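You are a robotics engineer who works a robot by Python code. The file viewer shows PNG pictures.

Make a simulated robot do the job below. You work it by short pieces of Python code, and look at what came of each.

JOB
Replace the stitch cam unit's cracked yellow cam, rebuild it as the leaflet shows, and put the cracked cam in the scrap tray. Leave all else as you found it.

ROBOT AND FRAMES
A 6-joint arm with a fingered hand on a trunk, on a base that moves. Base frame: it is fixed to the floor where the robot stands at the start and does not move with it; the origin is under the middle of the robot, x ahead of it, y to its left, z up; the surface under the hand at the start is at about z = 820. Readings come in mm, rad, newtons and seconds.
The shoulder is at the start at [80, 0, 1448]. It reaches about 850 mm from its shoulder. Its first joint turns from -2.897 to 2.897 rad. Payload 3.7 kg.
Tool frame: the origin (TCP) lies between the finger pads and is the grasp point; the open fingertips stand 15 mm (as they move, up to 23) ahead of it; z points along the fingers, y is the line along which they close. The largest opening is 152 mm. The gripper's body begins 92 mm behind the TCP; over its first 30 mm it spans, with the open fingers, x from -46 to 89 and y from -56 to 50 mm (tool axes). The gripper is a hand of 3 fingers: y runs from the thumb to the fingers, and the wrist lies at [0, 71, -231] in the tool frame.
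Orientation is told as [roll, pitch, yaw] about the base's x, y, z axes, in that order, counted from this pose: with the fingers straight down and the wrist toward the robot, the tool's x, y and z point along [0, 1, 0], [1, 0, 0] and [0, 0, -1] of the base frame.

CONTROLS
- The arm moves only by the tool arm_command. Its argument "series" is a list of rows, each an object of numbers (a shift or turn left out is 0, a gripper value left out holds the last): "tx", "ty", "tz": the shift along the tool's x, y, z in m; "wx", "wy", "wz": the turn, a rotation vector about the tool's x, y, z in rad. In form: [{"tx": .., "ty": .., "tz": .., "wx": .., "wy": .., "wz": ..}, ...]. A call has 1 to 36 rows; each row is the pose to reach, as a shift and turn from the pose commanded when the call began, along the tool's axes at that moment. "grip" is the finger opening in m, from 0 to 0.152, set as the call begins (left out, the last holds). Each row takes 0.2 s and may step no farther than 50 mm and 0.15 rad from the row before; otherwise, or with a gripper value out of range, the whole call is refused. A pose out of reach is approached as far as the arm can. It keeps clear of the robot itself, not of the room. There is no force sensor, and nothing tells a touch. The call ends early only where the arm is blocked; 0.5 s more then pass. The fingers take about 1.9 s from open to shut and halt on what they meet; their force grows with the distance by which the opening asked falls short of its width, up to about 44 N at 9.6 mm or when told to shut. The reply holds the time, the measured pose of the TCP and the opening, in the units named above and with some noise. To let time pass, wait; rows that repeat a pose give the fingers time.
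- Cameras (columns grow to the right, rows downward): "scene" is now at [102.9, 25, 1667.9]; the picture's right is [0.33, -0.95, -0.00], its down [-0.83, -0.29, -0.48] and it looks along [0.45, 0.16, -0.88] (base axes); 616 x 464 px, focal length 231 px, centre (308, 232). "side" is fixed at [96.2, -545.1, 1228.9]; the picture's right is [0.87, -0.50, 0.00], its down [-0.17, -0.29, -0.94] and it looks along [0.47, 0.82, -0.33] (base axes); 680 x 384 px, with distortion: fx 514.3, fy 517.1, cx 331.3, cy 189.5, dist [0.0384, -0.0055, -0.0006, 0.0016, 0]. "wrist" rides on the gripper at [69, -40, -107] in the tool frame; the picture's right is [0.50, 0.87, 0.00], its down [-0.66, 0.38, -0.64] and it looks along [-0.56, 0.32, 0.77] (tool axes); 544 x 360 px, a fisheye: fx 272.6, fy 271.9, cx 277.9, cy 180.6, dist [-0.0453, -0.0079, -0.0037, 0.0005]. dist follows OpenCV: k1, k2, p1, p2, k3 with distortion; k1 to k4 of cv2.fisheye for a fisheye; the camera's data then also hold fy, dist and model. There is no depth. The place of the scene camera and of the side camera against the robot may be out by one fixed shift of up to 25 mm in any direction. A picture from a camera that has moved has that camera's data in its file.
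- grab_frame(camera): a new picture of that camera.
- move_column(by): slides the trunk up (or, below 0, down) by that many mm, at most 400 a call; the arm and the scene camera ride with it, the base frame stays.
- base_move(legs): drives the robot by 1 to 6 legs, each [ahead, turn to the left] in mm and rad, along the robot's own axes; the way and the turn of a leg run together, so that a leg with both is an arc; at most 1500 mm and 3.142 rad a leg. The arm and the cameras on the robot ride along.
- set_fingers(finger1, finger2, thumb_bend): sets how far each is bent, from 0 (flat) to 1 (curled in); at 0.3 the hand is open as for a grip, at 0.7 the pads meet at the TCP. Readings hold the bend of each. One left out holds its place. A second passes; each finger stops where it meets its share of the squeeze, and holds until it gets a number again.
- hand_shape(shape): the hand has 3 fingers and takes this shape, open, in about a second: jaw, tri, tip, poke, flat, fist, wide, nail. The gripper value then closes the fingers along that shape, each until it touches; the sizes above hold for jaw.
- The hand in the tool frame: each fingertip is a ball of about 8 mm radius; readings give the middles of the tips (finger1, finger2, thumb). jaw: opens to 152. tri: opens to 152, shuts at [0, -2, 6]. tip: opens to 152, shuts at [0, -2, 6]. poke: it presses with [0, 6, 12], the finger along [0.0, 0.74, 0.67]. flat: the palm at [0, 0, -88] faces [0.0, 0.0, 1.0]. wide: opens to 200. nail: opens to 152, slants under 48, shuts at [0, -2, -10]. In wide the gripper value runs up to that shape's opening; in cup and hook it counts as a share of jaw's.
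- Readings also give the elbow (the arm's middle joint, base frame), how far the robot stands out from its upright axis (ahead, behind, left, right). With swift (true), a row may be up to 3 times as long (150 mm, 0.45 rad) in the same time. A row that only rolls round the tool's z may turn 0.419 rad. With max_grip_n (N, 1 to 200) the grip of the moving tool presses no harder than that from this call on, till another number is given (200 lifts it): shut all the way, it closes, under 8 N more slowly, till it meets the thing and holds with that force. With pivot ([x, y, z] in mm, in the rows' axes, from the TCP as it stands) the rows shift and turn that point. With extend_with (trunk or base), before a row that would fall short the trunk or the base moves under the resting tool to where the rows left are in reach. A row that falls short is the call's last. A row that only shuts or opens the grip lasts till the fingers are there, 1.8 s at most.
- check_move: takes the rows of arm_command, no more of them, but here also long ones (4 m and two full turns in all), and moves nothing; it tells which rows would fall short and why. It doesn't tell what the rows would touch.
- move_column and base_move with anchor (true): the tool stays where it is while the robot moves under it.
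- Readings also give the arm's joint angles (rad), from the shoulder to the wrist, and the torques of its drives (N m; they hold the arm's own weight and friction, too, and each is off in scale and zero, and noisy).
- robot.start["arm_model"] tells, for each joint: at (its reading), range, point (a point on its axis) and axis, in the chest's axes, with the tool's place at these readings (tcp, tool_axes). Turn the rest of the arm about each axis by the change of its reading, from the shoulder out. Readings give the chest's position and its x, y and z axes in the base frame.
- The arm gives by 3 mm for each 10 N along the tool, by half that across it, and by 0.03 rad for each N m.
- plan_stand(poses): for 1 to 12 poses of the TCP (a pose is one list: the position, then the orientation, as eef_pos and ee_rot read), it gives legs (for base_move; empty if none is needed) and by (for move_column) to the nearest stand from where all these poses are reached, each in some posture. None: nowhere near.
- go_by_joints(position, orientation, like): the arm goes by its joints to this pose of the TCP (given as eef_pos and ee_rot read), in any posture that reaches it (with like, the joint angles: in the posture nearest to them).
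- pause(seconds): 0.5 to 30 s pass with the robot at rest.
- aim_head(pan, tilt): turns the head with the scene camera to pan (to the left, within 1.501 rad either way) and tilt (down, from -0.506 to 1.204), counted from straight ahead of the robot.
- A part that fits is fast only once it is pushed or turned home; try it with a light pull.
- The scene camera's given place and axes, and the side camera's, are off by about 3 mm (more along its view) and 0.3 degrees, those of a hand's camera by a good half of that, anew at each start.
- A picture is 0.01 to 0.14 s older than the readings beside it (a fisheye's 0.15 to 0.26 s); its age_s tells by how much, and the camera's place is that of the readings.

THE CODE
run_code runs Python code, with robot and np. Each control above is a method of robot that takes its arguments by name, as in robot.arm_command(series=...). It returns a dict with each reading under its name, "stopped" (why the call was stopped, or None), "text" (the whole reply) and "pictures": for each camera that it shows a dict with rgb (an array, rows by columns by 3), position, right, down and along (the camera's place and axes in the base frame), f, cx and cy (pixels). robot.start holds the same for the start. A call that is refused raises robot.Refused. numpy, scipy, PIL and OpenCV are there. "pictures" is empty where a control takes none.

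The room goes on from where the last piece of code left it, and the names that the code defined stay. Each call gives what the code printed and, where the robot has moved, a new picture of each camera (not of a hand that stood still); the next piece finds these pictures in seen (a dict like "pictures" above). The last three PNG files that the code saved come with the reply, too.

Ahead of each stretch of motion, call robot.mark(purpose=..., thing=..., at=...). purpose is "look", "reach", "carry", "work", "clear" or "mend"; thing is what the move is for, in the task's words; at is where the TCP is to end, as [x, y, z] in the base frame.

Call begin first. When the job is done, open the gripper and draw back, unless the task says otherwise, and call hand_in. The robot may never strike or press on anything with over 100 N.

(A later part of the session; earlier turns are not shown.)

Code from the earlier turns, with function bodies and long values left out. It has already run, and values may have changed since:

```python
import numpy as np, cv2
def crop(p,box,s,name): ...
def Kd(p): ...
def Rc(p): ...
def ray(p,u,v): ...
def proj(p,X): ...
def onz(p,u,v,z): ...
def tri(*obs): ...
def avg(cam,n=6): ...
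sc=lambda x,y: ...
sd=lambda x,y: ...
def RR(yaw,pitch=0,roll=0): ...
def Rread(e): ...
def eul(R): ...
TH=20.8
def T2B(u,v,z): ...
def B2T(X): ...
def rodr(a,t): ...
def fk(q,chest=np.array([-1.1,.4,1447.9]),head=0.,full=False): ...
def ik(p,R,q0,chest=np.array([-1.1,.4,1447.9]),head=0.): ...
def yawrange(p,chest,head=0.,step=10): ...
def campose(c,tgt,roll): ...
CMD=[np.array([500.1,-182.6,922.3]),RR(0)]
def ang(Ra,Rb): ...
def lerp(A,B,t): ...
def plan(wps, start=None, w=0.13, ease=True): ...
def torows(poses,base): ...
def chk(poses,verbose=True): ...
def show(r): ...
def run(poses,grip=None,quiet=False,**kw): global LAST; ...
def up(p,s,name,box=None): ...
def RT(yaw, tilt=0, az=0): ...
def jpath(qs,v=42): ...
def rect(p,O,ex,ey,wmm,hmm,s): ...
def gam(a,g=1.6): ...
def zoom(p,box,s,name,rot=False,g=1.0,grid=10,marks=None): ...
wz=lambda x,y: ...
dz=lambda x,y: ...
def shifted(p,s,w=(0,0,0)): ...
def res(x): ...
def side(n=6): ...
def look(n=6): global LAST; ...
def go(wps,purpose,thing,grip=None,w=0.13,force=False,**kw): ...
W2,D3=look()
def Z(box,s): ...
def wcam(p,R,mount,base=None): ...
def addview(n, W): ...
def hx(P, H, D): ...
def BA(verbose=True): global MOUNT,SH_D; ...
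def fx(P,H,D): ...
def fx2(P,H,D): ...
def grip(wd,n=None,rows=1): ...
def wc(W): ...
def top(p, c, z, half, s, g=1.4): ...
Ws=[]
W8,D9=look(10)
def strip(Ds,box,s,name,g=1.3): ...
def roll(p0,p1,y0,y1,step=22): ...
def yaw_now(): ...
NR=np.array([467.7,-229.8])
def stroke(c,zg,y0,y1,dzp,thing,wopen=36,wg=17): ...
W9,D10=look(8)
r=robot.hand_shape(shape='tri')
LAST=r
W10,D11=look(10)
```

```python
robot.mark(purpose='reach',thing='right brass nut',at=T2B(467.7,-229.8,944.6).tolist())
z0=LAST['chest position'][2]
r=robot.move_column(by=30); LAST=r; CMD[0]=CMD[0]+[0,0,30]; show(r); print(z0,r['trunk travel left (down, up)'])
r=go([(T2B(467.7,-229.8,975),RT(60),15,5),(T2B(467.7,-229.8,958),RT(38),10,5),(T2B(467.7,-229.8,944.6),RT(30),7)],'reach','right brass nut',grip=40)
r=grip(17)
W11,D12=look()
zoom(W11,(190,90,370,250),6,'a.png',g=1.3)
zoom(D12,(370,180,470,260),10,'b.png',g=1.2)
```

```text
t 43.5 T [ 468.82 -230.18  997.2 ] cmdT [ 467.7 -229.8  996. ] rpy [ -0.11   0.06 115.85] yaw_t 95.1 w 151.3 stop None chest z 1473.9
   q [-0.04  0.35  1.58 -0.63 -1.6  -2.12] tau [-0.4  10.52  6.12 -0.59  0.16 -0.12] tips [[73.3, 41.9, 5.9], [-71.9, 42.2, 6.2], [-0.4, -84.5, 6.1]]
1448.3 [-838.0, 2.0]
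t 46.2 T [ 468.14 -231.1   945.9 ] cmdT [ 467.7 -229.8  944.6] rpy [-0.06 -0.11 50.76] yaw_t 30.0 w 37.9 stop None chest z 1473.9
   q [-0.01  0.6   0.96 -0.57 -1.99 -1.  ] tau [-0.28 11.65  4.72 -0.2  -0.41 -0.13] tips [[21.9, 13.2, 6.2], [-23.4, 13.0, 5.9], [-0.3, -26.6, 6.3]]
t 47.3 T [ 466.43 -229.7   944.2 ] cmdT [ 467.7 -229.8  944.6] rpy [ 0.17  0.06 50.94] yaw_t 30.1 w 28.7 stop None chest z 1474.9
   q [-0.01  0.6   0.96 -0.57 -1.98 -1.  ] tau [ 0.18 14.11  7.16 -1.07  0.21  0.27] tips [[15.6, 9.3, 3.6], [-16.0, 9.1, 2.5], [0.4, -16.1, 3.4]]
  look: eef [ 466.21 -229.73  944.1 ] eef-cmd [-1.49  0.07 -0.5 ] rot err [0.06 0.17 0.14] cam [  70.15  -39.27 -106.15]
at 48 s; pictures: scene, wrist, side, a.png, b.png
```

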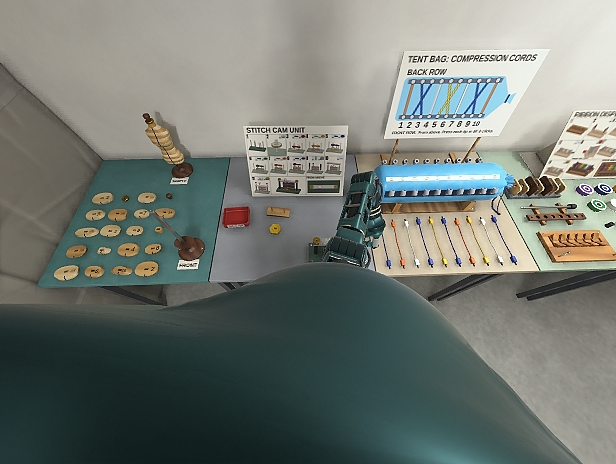

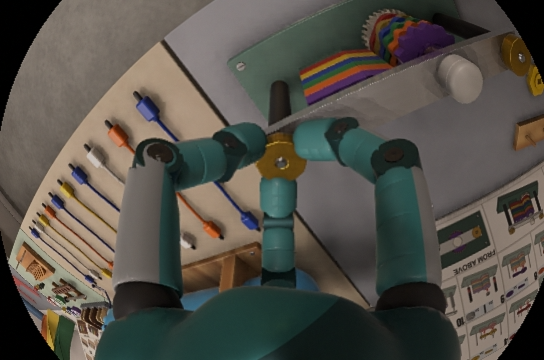

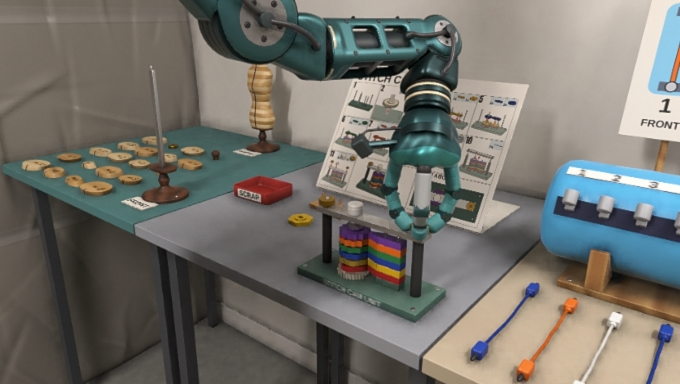

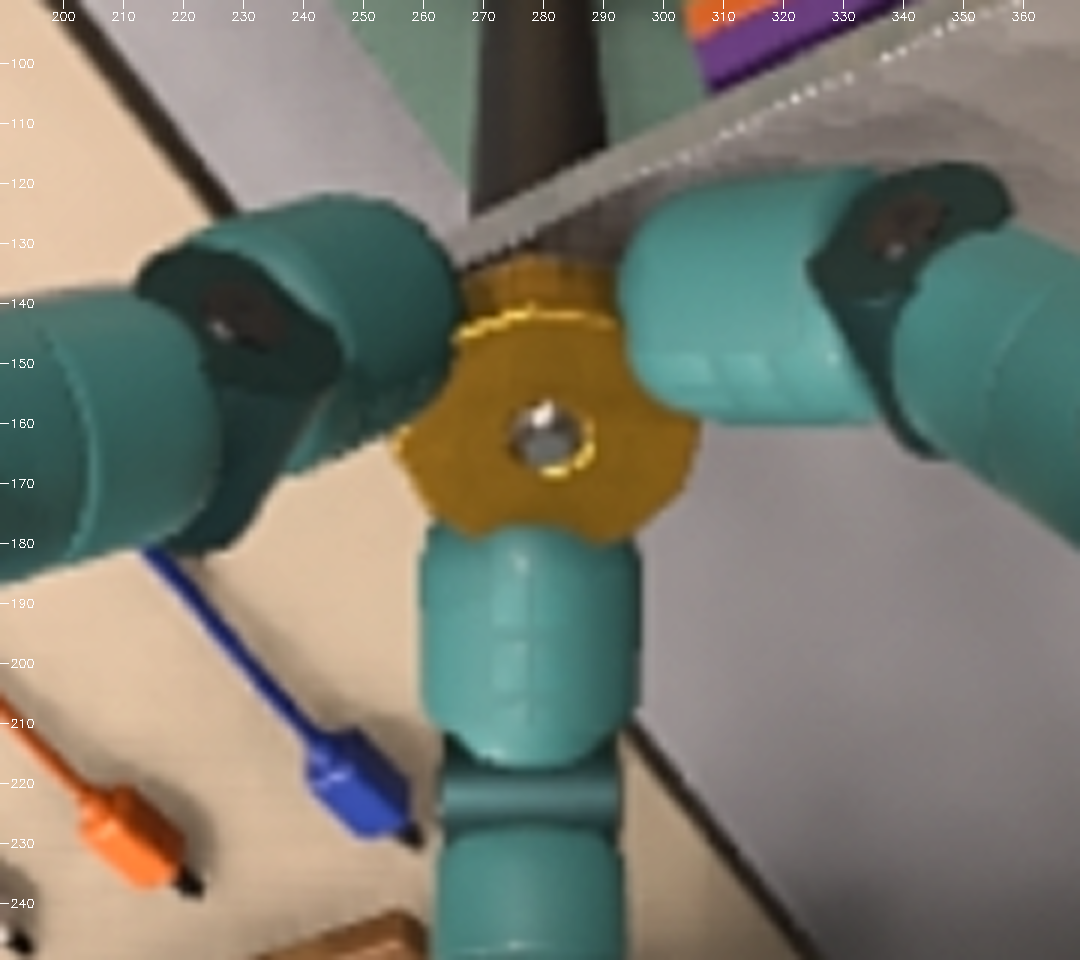

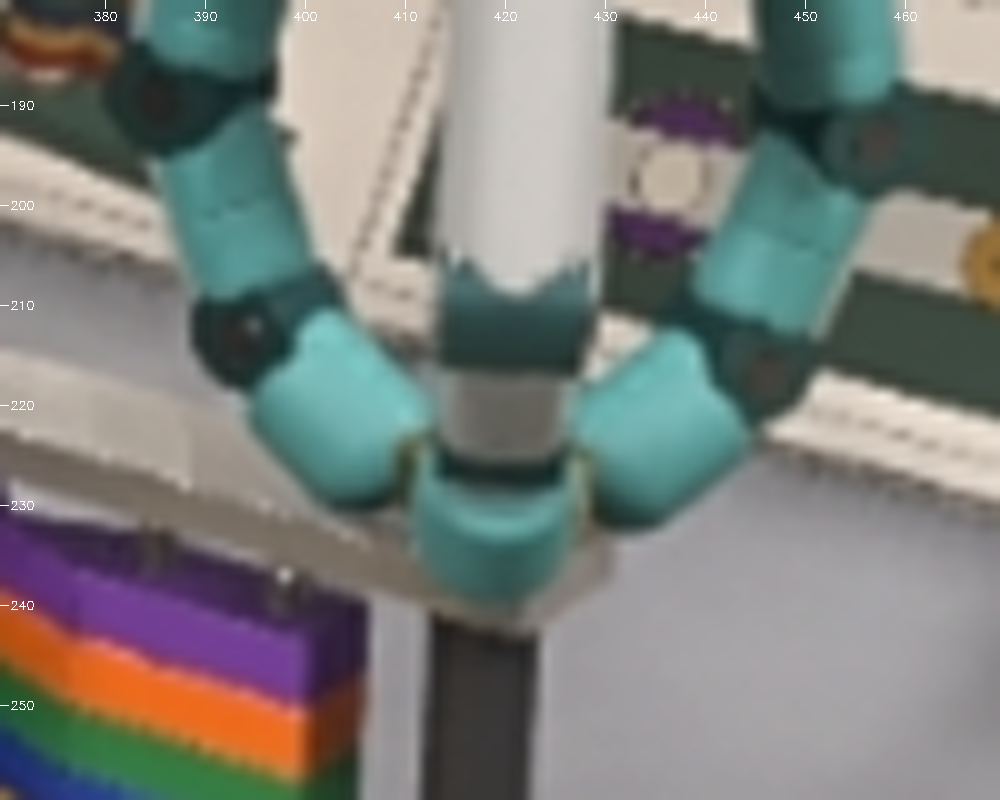

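```python
p=T2B(467.5,-229.8,944.6)
robot.mark(purpose='work',thing='right brass nut',at=p.tolist())
r=run(roll(p,p+[0,0,.5],30,144,19))
W12,D13=look()
zoom(W12,(190,90,370,250),6,'a.png',g=1.3)
```

```text
t 49.5 T [ 468.34 -230.86  946.1 ] cmdT [ 467.5 -229.8  945.1] rpy [  0.    -0.11 165.13] yaw_t 144.3 w 28.4 stop None chest z 1475.9
   q [ 0.09  0.23  1.58 -0.12 -1.11 -2.95] tau [ 0.85 10.5   7.91 -0.72  0.84 -0.32] tips [[15.0, 9.0, 3.2], [-16.0, 9.1, 2.5], [0.2, -14.5, 2.5]]
  look: eef [ 468.31 -230.95  946.1 ] eef-cmd [ 0.81 -1.15  1.  ] rot err [0.14 0.08 0.27] cam [  67.3   -41.18 -106.02]
at 50 s; pictures: scene, wrist, side, a.png
```

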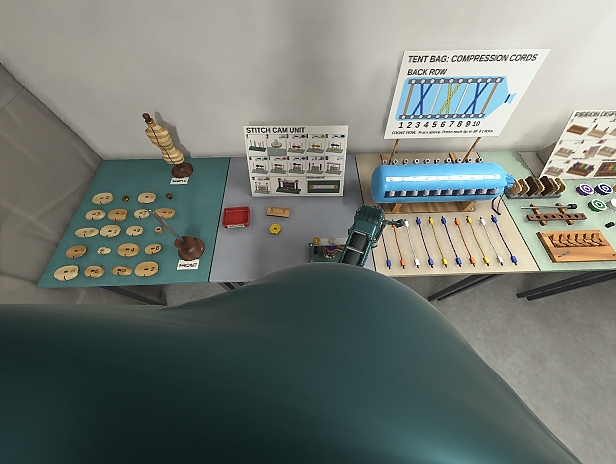

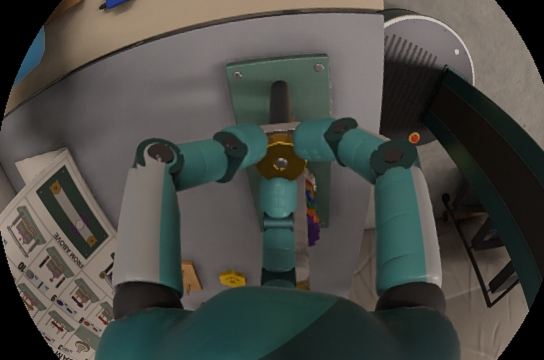

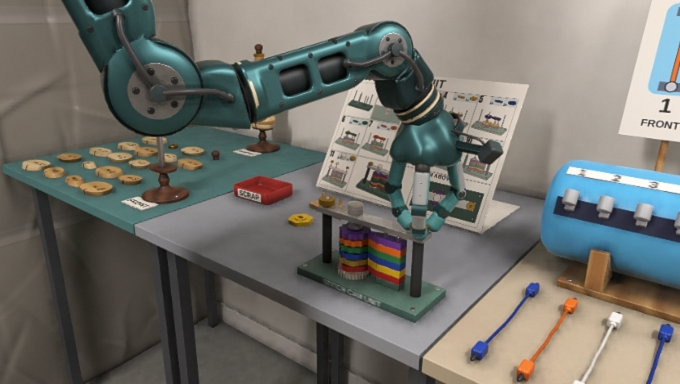

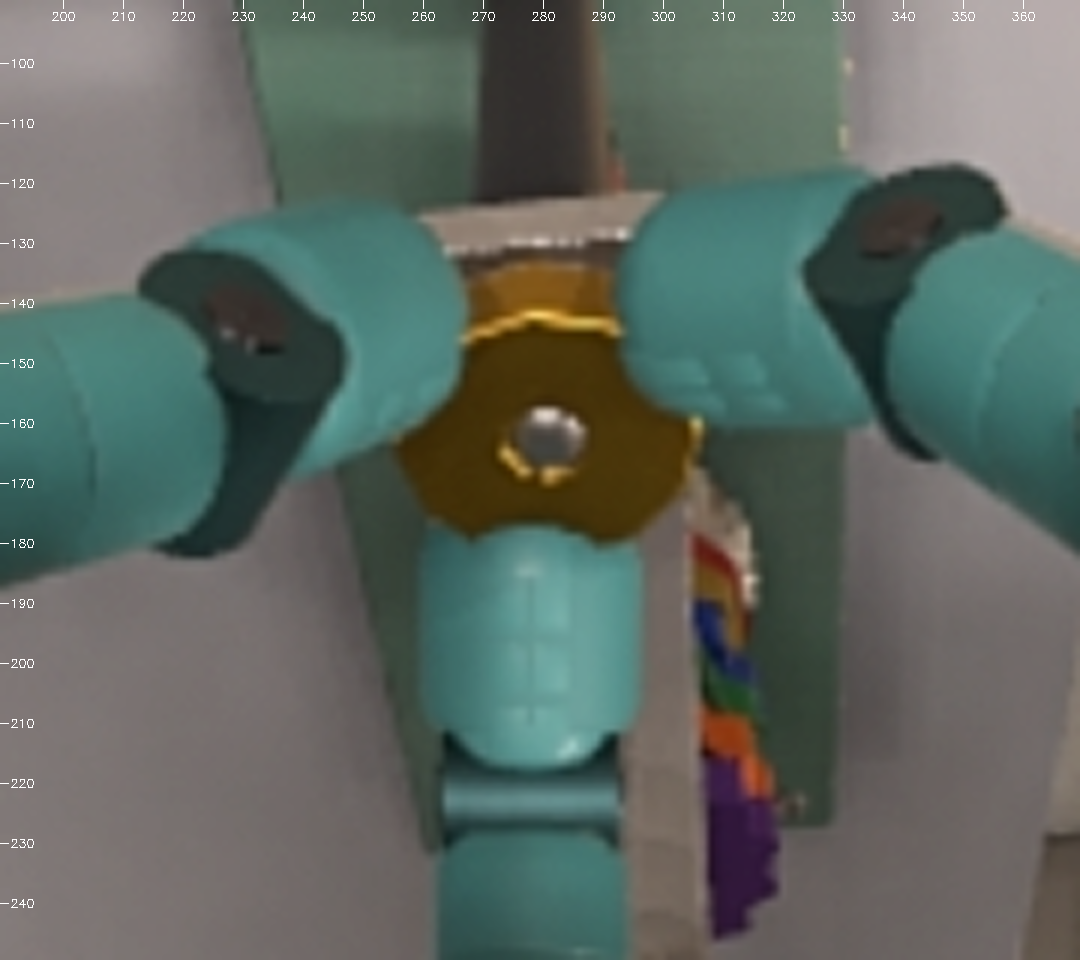

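```python
def stroke(c,zg,y0,y1,dzp,thing,wopen=38,wg=21):
    p=T2B(c[0],c[1],zg)
    robot.mark(purpose='work',thing=thing,at=(p+[0,0,dzp]).tolist())
    run([(p,CMD[1].copy())]*2+roll(p,p,yaw_now(),y0,23),grip=wopen,quiet=True)
    grip(wg)
    return run(roll(p+[0,0,dzp*.3],p+[0,0,dzp],y0,y1,20))
NR=np.array([467.5,-229.8])
WW=[W12]
for k in range(2):
    r=stroke(NR,944.8+.3*k,30,144,2,'right brass nut')
    W,D=look(); WW.append(W)
    if np.linalg.norm(W['eef'][:2]-CMD[0][:2])>4: break
strip(WW,(258,120,302,185),12,'a.png',1.5)
```

```text
t 54.4 T [ 467.58 -230.89  944.1 ] cmdT [ 467.5 -229.8  944.8] rpy [-0.06  0.06 50.59] yaw_t 29.8 w 27.4 stop None chest z 1475.4
   q [-0.01  0.6   0.96 -0.57 -1.99 -0.99] tau [-1.32 13.32  6.12 -0.55 -0.99 -0.38] tips [[16.7, 9.8, 5.4], [-15.5, 7.4, 4.7], [0.2, -16.1, 3.0]]
t 56.0 T [ 469.5 -229.8  945.2] cmdT [ 467.5 -229.8  946.8] rpy [ -0.11   0.   164.84] yaw_t 144.0 w 27.0 stop None chest z 1475.4
   q [ 0.08  0.22  1.58 -0.13 -1.12 -2.94] tau [ 2.58  9.72  8.46 -1.61  0.24 -0.74] tips [[16.7, 9.8, 5.4], [-15.4, 9.2, 4.1], [0.2, -16.1, 3.0]]
  look: eef [ 469.5 -229.8  945.2] eef-cmd [ 2.   0.  -1.6] rot err [ 0.22 -0.06  0.04] cam [  67.89  -39.23 -106.97]
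t 59.8 T [ 468.02 -231.16  946.6 ] cmdT [ 467.5 -229.8  945.1] rpy [-0.11 -0.06 50.82] yaw_t 30.0 w 27.3 stop None chest z 1474.8
   q [-0.01  0.6   0.97 -0.57 -1.99 -1.  ] tau [ 0.72 13.95  6.31 -1.23 -0.19  0.27] tips [[16.3, 9.8, 5.8], [-15.8, 8.5, 4.5], [-0.4, -18.1, 3.7]]
t 61.5 T [ 469.95 -231.15  946.8 ] cmdT [ 467.5 -229.8  947.1] rpy [  0.17   0.34 164.95] yaw_t 144.2 w 26.0 stop None chest z 1474.9
   q [ 0.08  0.22  1.59 -0.13 -1.12 -2.95] tau [ 1.43 12.15  9.06 -0.98  1.21 -0.5 ] tips [[15.9, 9.5, 5.0], [-15.6, 8.3, 5.7], [-0.1, -16.7, 4.4]]
  look: eef [ 469.91 -231.24  946.8 ] eef-cmd [ 2.41 -1.44 -0.3 ] rot err [-0.22 -0.36  0.1 ] cam [  69.09  -38.4  -107.5 ]
at 62 s; pictures: scene, wrist, side, a.png
```

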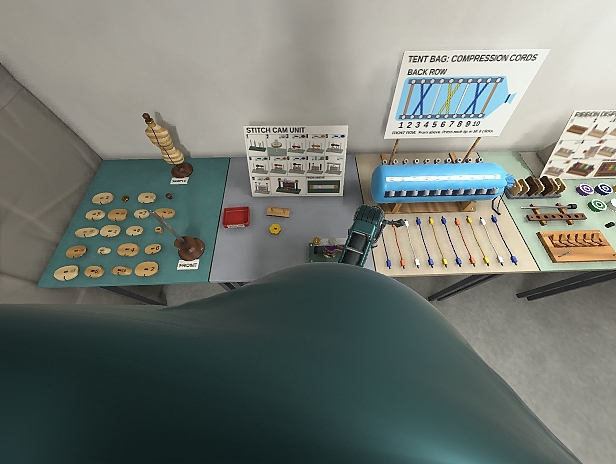

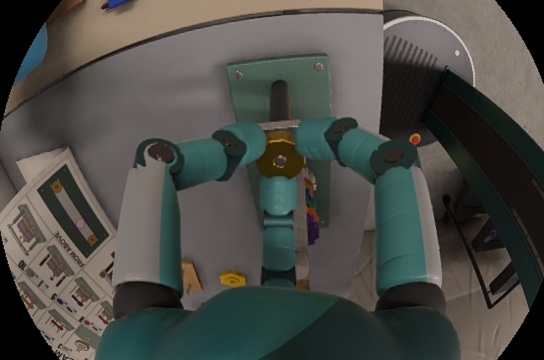

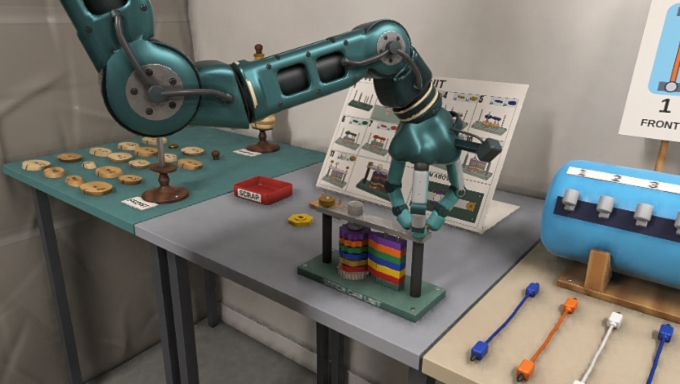

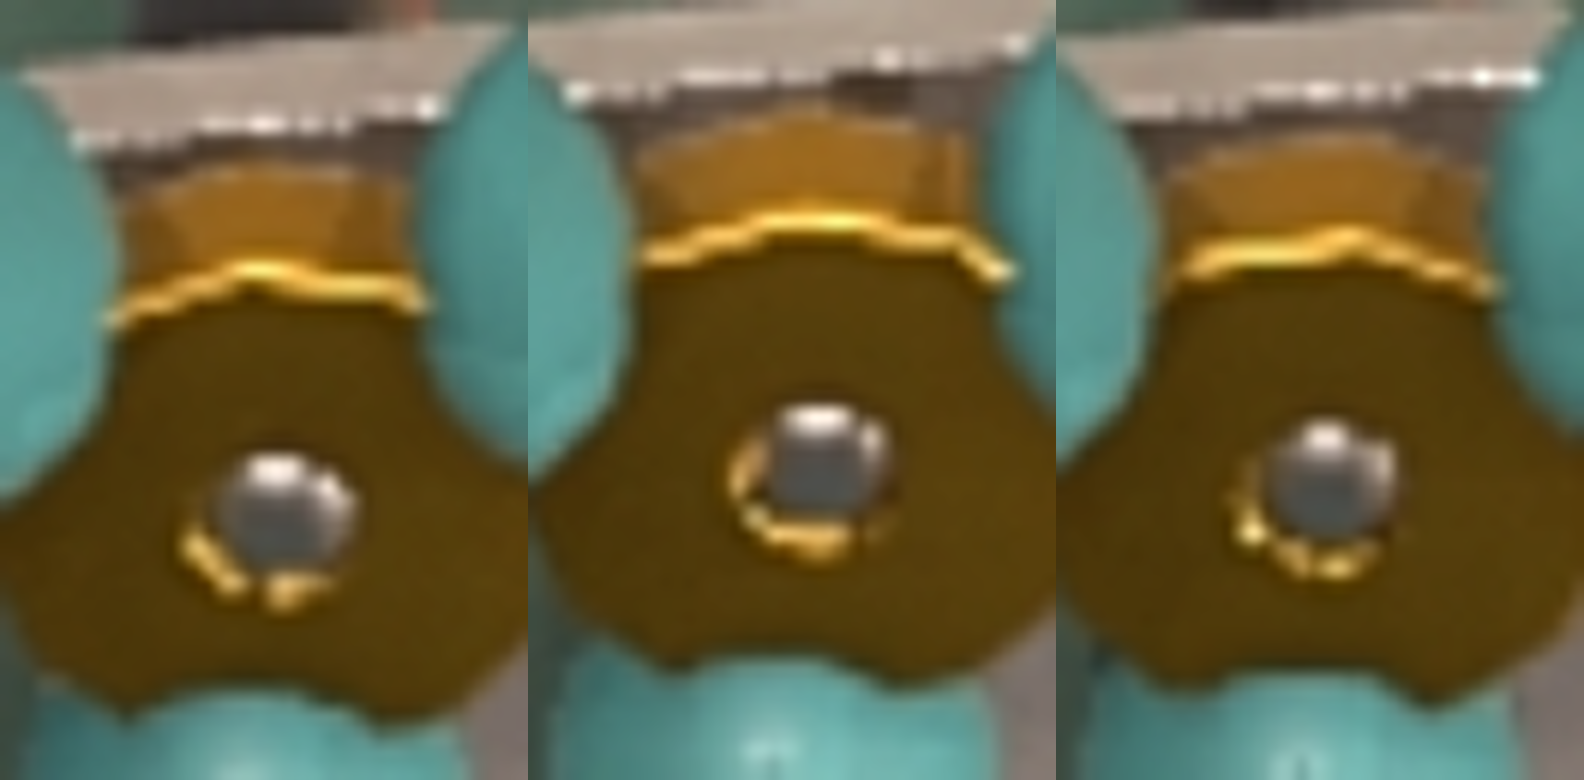

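```python
p=T2B(467.5,-229.8,945.6)
robot.mark(purpose='work',thing='right brass nut',at=p.tolist())
run([(p,CMD[1].copy())]*2+roll(p,p,144,95,23),grip=40,quiet=True)
W13,D14=look(10)
strip([D3,D11,D14],(404,214,434,246),16,'b.png')
def prof(d): 
    a=d['rgb'].astype(float); y=(a[...,0]-a[...,2]); return y[216:239,417:422].mean(1).round(), a[216:239,417:422,2].mean(1).round()
for n,d in [('D3',D3),('D11',D11),('D14',D14)]: print(n,*prof(d))
zoom(W13,(240,110,320,190),10,'a.png',g=1.5)
```

```text
look: eef [ 467.45 -230.95  948.9 ] eef-cmd [-0.05 -1.15  3.3 ] rot err [ 0.07 -0.15  0.11] cam [  69.89  -40.16 -105.41]
D3 [12.  7.  4.  5. 12. 22. 27. 24. 24. 34. 53. 75. 91. 95. 90. 87. 85. 76. 59. 40. 29. 25. 23.] [ 85.  79.  91. 100.  96.  65.  50.  80. 136.  93.  47.  31.  61.  20.  15.  19.  22.  27.  21.  33.  44.  60.  83.]
D11 [12.  8.  5.  9. 20. 32. 35. 31. 30. 41. 61. 81. 95. 94. 90. 87. 83. 72. 54. 37. 28. 25. 24.] [ 85.  78.  85.  90.  79.  58.  56.  83. 131.  80.  40.  36.  51.  15.  14.  18.  22.  27.  21.  34.  48.  79.  92.]
D14 [-36. -33. -27. -14.   7.  23.  27.  24.  28.  45.  70.  88.  88.  81.  78.  76.  69.  54.  37.  27.  25.  24.  23.] [103.  92.  78.  65.  52.  42.  48.  69. 109.  44.  28.  71.  16.  11.  16.  18.  24.  25.  31.  48.  51.  74.  86.]
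at 64 s; pictures: scene, wrist, side, b.png, a.png
```

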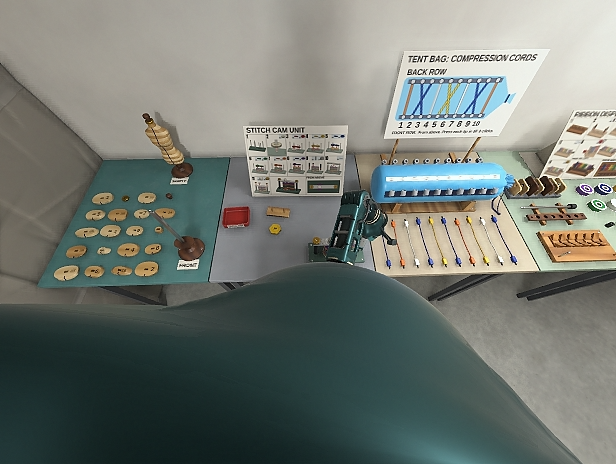

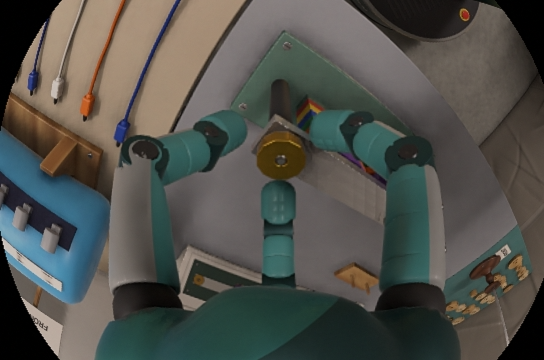

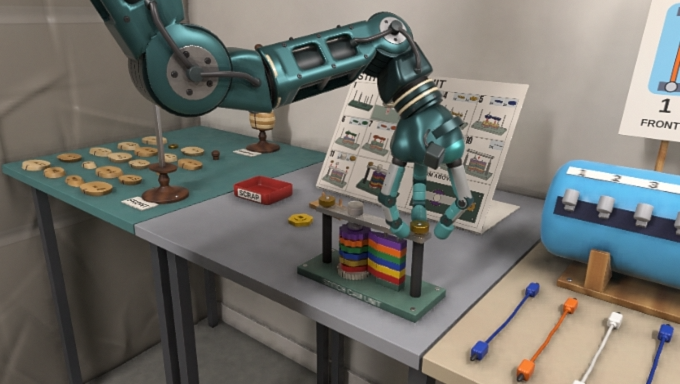

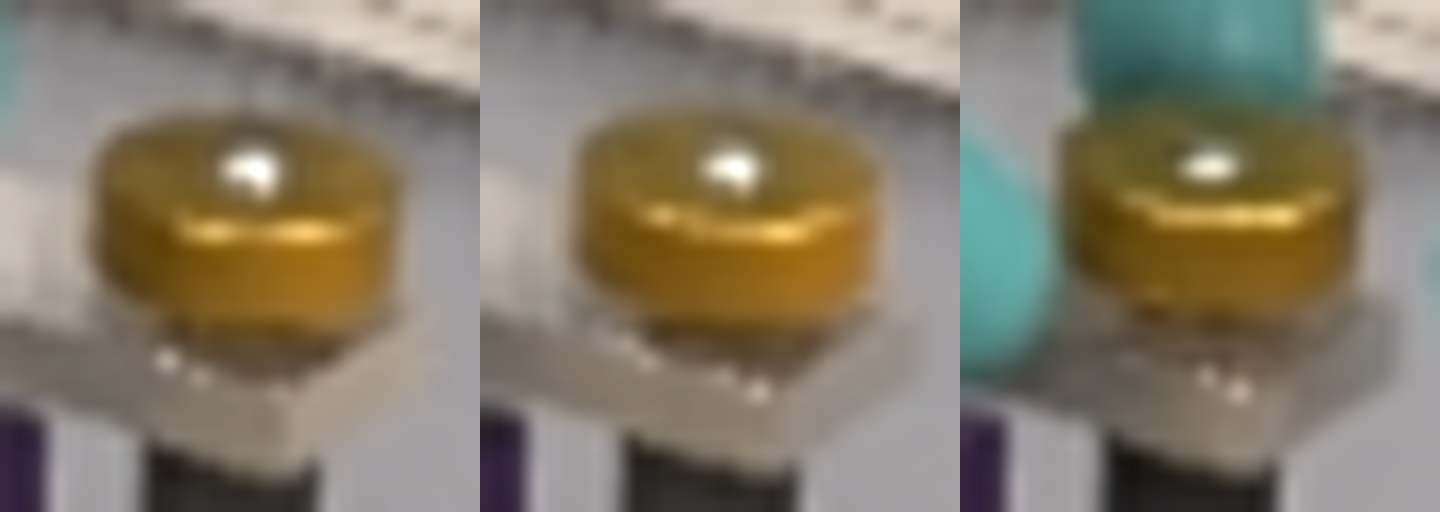

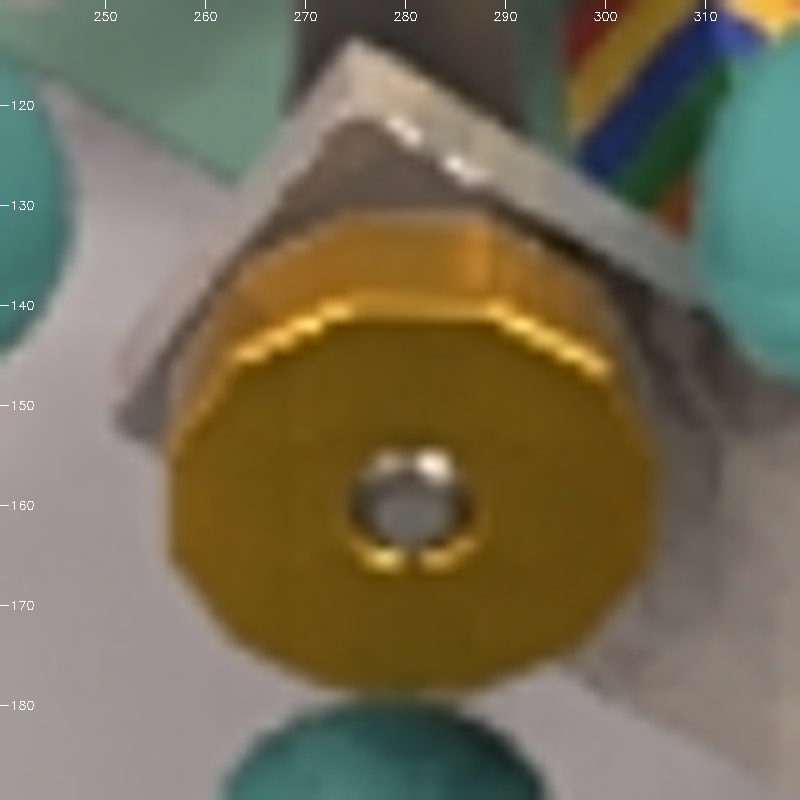

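```python
def nutpix(W):
    # centre of the hole region / nut top in the wrist picture
    a=W['rgb'].astype(float)[125:190,250:310]; return a
WW=[]
for k in range(3):
    r=stroke(NR,943.3+.3*k,30,144,2.0,'right brass nut')
    W,D=look(4); WW.append(W)
    if np.linalg.norm(W['eef'][:2]-CMD[0][:2])>4.5: break
strip(WW,(258,120,302,185),12,'a.png',1.5)
```

```text
t 67.2 T [ 452.31 -233.65  943.9 ] cmdT [ 467.5 -229.8  943.3] rpy [ 0.46  1.38 49.85] yaw_t 29.0 w 24.0 stop None chest z 1474.7
   q [-0.01  0.59  0.97 -0.59 -2.01 -1.  ] tau [-7.54 23.08 11.75  3.    3.3   0.57] tips [[9.4, 4.5, 0.9], [-21.6, 12.2, 4.8], [0.5, -3.1, -1.5]]
t 68.9 T [ 479.87 -231.49  949.9 ] cmdT [ 467.5 -229.8  945.3] rpy [ -1.03   0.86 163.41] yaw_t 142.6 w 20.5 stop None chest z 1475.4
   q [ 0.08  0.23  1.58 -0.14 -1.11 -2.91] tau [ 4.03 -0.1   1.98 -2.5  -3.59 -2.19] tips [[25.1, 13.7, 9.3], [-23.3, 14.3, 10.3], [0.4, -18.8, 6.4]]
  look: eef [ 479.59 -231.39  949.6 ] eef-cmd [12.09 -1.59  4.3 ] rot err [ 0.59 -1.48 -1.73] cam [  67.73  -39.04 -105.23]
at 69 s; pictures: scene, wrist, side, a.png
```

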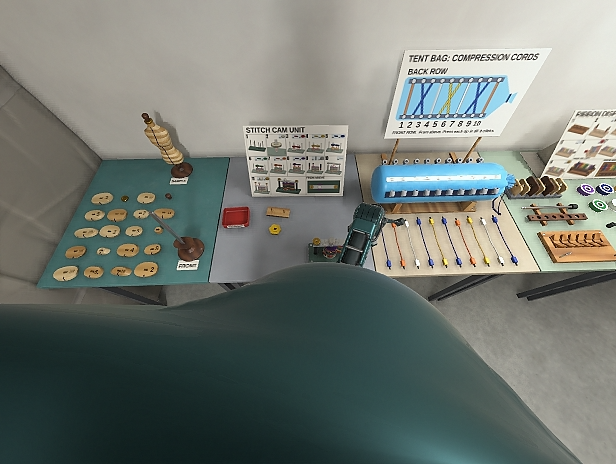

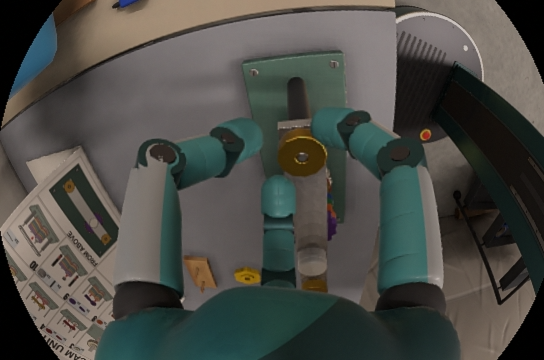

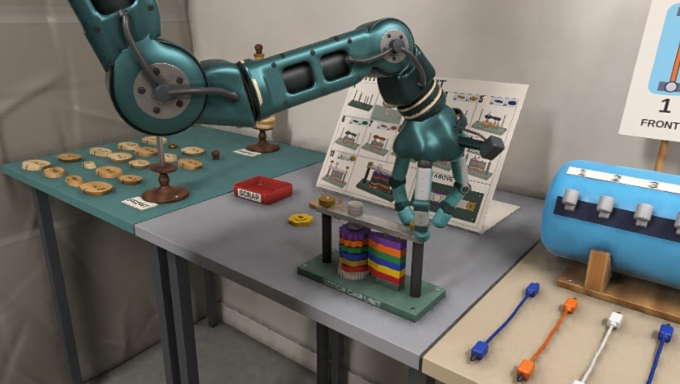

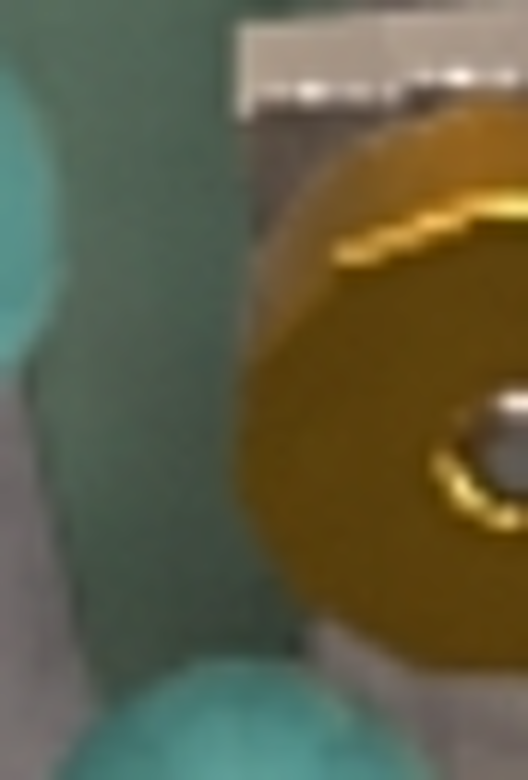

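```python
robot.mark(purpose='mend',thing='right brass nut',at=T2B(467.5,-229.8,953).tolist())
r=run([(T2B(470,-229.8,949),RT(144)),(T2B(470,-229.8,953),RT(144)),(T2B(467.5,-229.8,953),RT(140)),(T2B(467.5,-229.8,953),RT(120)),(T2B(467.5,-229.8,953),RT(98))],grip=42)
W14,D15=look(8)
strip([D3,D14,D15],(404,214,434,246),16,'b.png')
for n,d in [('D14',D14),('D15',D15)]: print(n,*prof(d))
zoom(W14,(200,100,360,230),7,'a.png',g=1.5)
```

```text
t 71.6 T [ 467.82 -230.55  954.6 ] cmdT [ 467.5 -229.8  953. ] rpy [  0.     0.4  118.54] yaw_t 97.7 w 41.7 stop None chest z 1474.2
   q [-0.04  0.33  1.46 -0.62 -1.45 -2.07] tau [-0.81  9.73  5.76 -0.58  0.12 -0.17] tips [[25.5, 14.9, 5.8], [-25.6, 13.6, 5.8], [0.1, -29.9, 5.5]]
  look: eef [ 467.32 -230.47  954.7 ] eef-cmd [-0.18 -0.67  1.7 ] rot err [-0.35 -0.19 -0.26] cam [  69.52  -40.22 -105.72]
D14 [-36. -33. -27. -14.   7.  23.  27.  24.  28.  45.  70.  88.  88.  81.  78.  76.  69.  54.  37.  27.  25.  24.  23.] [103.  92.  78.  65.  52.  42.  48.  69. 109.  44.  28.  71.  16.  11.  16.  18.  24.  25.  31.  48.  51.  74.  86.]
D15 [-30. -24. -13.   2.  20.  32.  33.  29.  33.  49.  72.  88.  89.  83.  80.  78.  70.  54.  36.  28.  26.  25.  23.] [ 75.  59.  46.  39.  46.  40.  51.  64. 107.  46.  33.  66.  15.  11.  16.  19.  26.  24.  36.  51.  52.  78.  81.]
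at 72 s; pictures: scene, wrist, side, b.png, a.png
```

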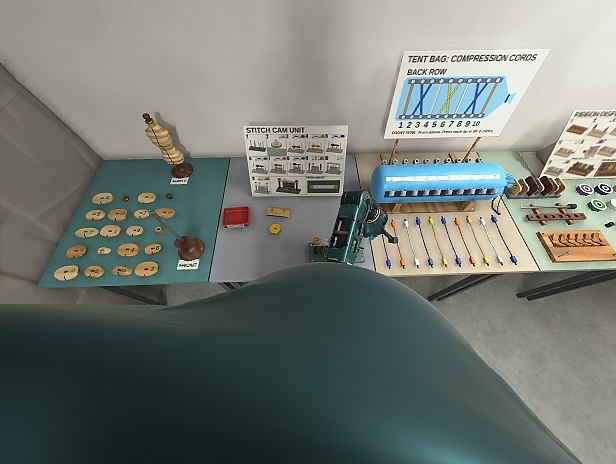

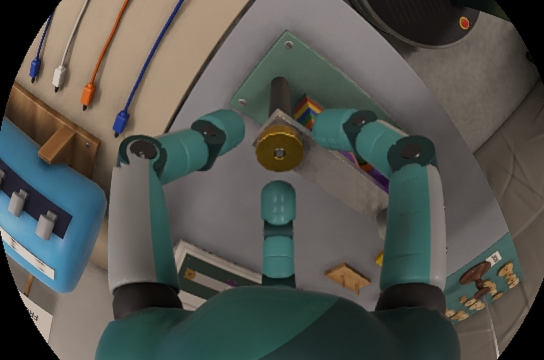

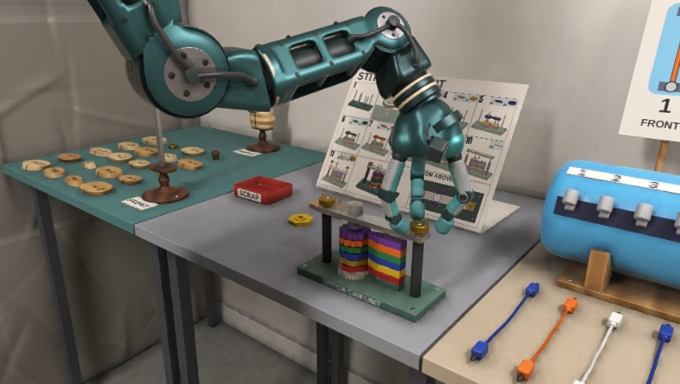

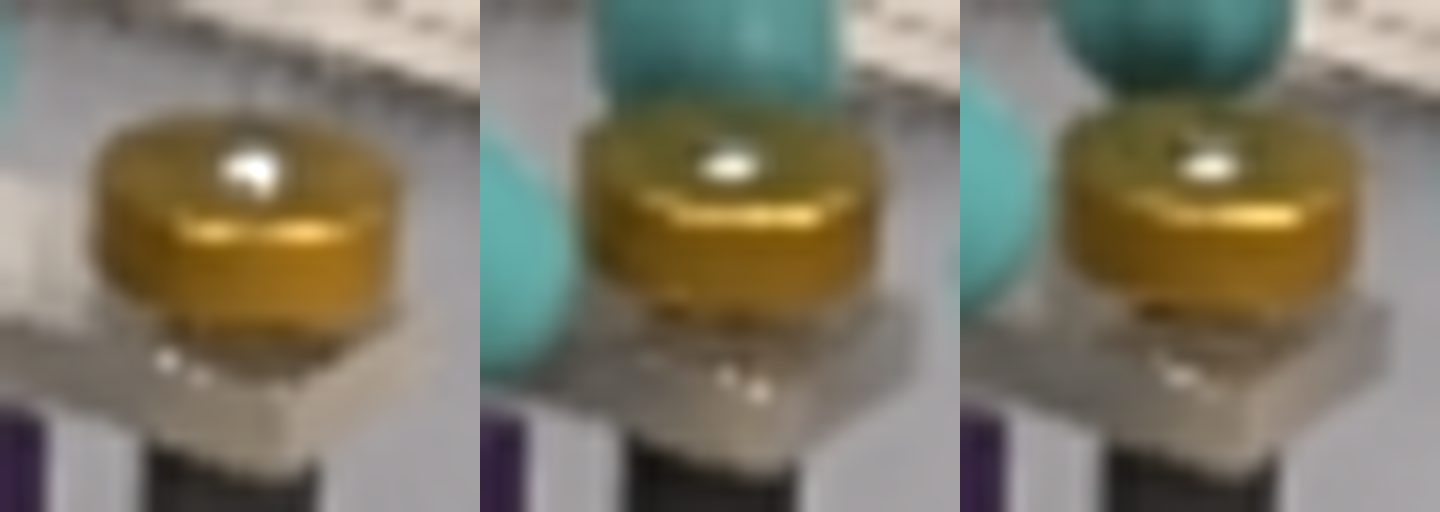

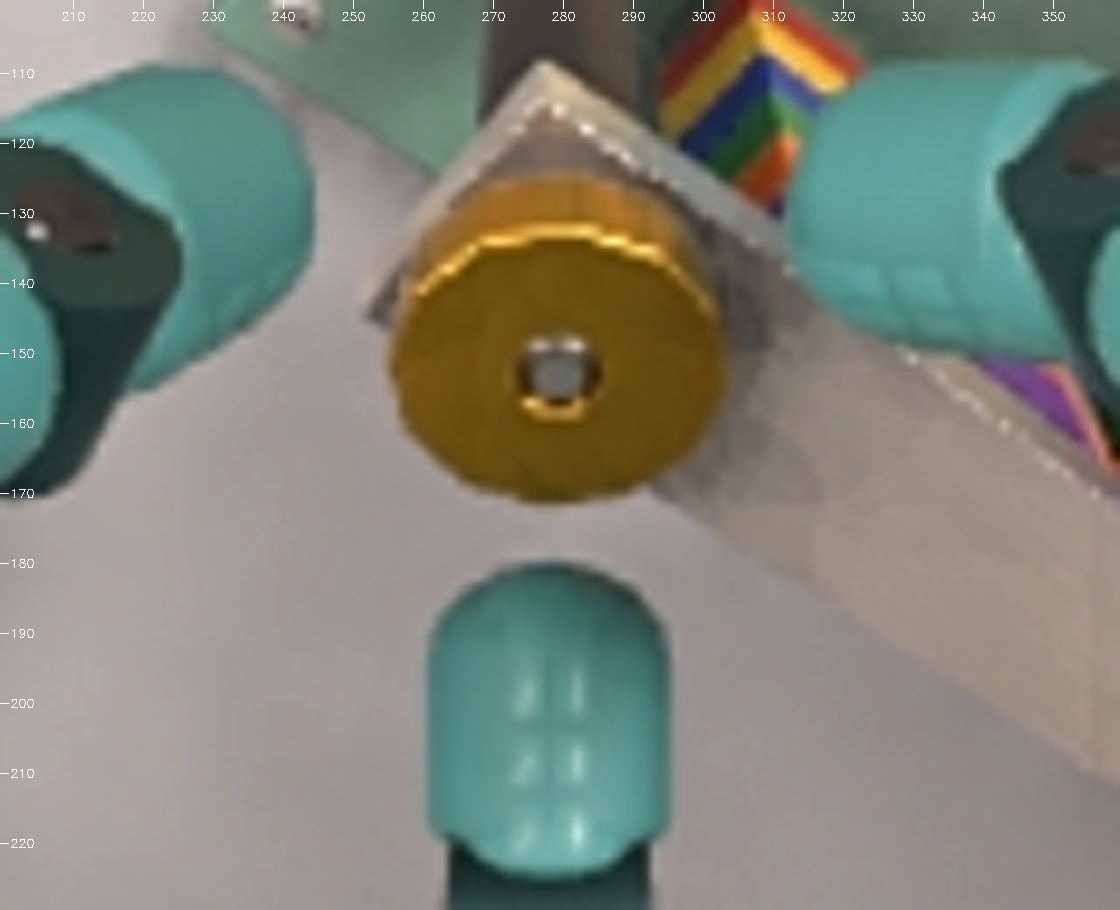

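```python
def off(r): return float(np.linalg.norm(np.array(r['eef_pos'])[:2]-CMD[0][:2]))
def stroke(c,zg,y0,y1,dzp,thing,lift=4.5,wopen=38,wg=21):
    p=T2B(c[0],c[1],zg); ph=p+[0,0,lift]
    robot.mark(purpose='work',thing=thing,at=(p+[0,0,dzp]).tolist())
    y=yaw_now(); pre=[(CMD[0].copy(),CMD[1].copy())]*2+[(ph,CMD[1].copy())] if LAST['gripper_width']<34 else []
    r=run(pre+roll(ph,ph,y,y0,23)+([(p,RT(y0))] if lift else []),grip=wopen,quiet=True)
    if off(r)>3.5: show(r); raise RuntimeError('pushed aside on wind-back')
    r=run([(p,RT(y0))],grip=wg,quiet=True)
    if off(r)>4: show(r); raise RuntimeError('pushed aside on grip')
    return run(roll(p+[0,0,dzp*.3],p+[0,0,dzp],y0,y1,20))
WW=[]; rise=1.85
for k in range(3):
    r=stroke(NR,944.2+rise-.2*k,30,144,2.0,'right brass nut'); rise+=.39
    W,D=look(4); WW.append(W)
    if off(LAST)>4.5: break
strip(WW,(258,120,302,185),12,'a.png',1.5)
```

```text
Traceback (most recent call last):
  File "code40", line 14, in <module>
    r=stroke(NR,944.2+rise-.2*k,30,144,2.0,'right brass nut'); rise+=.39
  File "code40", line 7, in stroke
    r=run(pre+roll(ph,ph,y,y0,23)+([(p,RT(y0))] if lift else []),grip=wopen,quiet=True)
  File "code6", line 57, in run
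    r=robot.arm_command(**a); LAST=r
Refused: row 1 steps farther than a row can; nothing moved
at 72 s; pictures: scene, wrist, side
```

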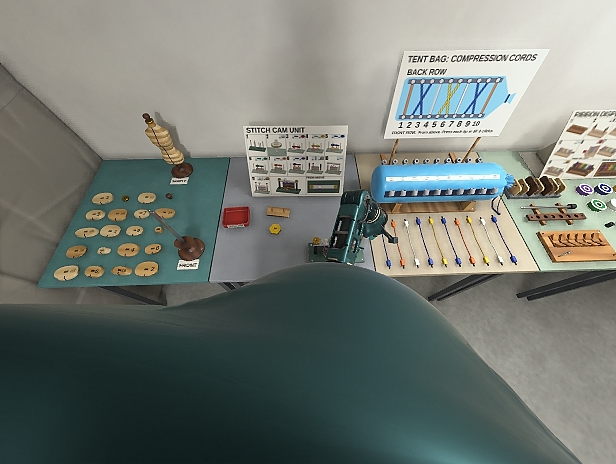

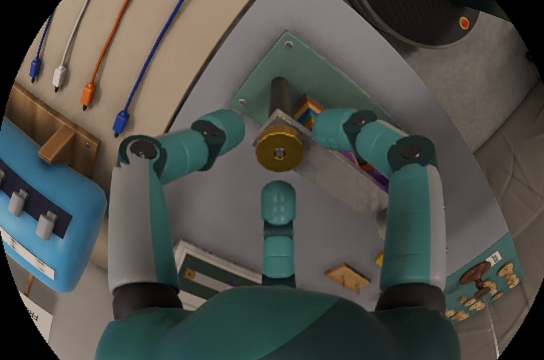

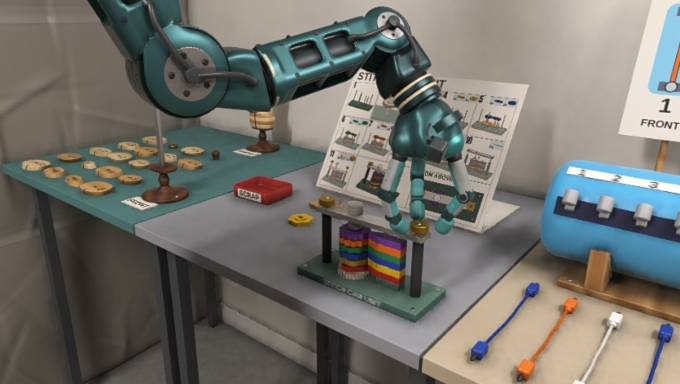

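```python
def stroke(c,zg,y0,y1,dzp,thing,lift=4.5,wopen=38,wg=21):
    p=T2B(c[0],c[1],zg); ph=p+[0,0,lift]
    robot.mark(purpose='work',thing=thing,at=(p+[0,0,dzp]).tolist())
    y=yaw_now(); sg=np.sign(y0-y)
    pre=[(CMD[0].copy(),CMD[1].copy())] if LAST['gripper_width']<34 else []
    if pre: pre+=[((CMD[0]+ph)/2,RT(y))]
    pre+=[(ph,RT(y+7*sg))]
    r=run(pre+roll(ph,ph,y+7*sg,y0-7*sg,23)+[(p,RT(y0))],grip=wopen,quiet=True)
    if off(r)>3.5: show(r); raise RuntimeError('pushed aside on wind-back')
    r=run([(p,RT(y0))],grip=wg,quiet=True)
    if off(r)>4: show(r); raise RuntimeError('pushed aside on grip')
    return run(roll(p+[0,0,dzp*.15],p+[0,0,dzp],y0,y1,20))
WW=[]; rise=1.85
for k in range(3):
    r=stroke(NR,944.2+rise-.2*k,30,144,2.0,'right brass nut'); rise+=.39
    W,D=look(4); WW.append(W)
    if off(LAST)>4.5: break
strip(WW,(258,120,302,185),12,'a.png',1.5)
```

```text
t 76.5 T [ 470.47 -229.21  947.9 ] cmdT [ 467.5  -229.8   948.05] rpy [  0.34   0.46 165.07] yaw_t 144.3 w 23.7 stop None chest z 1475.2
   q [ 0.08  0.22  1.59 -0.14 -1.12 -2.94] tau [ 1.43 10.23  7.84 -1.13  0.48 -0.57] tips [[16.9, 10.5, 5.0], [-16.2, 8.3, 5.3], [-0.4, -17.6, 5.6]]
  look: eef [ 470.47 -229.21  948.  ] eef-cmd [ 2.97  0.59 -0.05] rot err [-0.37 -0.49  0.15] cam [  70.52  -38.86 -106.64]
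t 83.0 T [ 468.12 -230.88  948.6 ] cmdT [ 467.5  -229.8   948.24] rpy [  0.06   0.29 165.07] yaw_t 144.3 w 22.8 stop None chest z 1476.1
   q [ 0.08  0.22  1.59 -0.13 -1.12 -2.95] tau [ 1.12 11.81  8.23 -0.83  0.88 -0.38] tips [[15.9, 8.6, 5.4], [-17.5, 9.0, 5.6], [0.5, -17.3, 4.8]]
  look: eef [ 467.99 -230.94  948.7 ] eef-cmd [ 0.49 -1.14  0.46] rot err [-0.02 -0.29  0.27] cam [  67.92  -40.4  -105.17]
t 91.1 T [ 469.64 -228.57  946.8 ] cmdT [ 467.5  -229.8   948.43] rpy [  0.23  -0.29 165.07] yaw_t 144.3 w 26.5 stop None chest z 1476.1
   q [ 0.08  0.23  1.59 -0.13 -1.13 -2.94] tau [ 2.46 11.74  9.39 -1.79  0.63 -0.82] tips [[16.6, 9.7, 5.2], [-14.9, 7.5, 3.7], [-0.1, -16.3, 3.6]]
  look: eef [ 469.61 -228.66  946.8 ] eef-cmd [ 2.11  1.14 -1.63] rot err [-0.07  0.2   0.15] cam [  68.06  -38.52 -107.98]
at 92 s; pictures: scene, wrist, side, a.png
```

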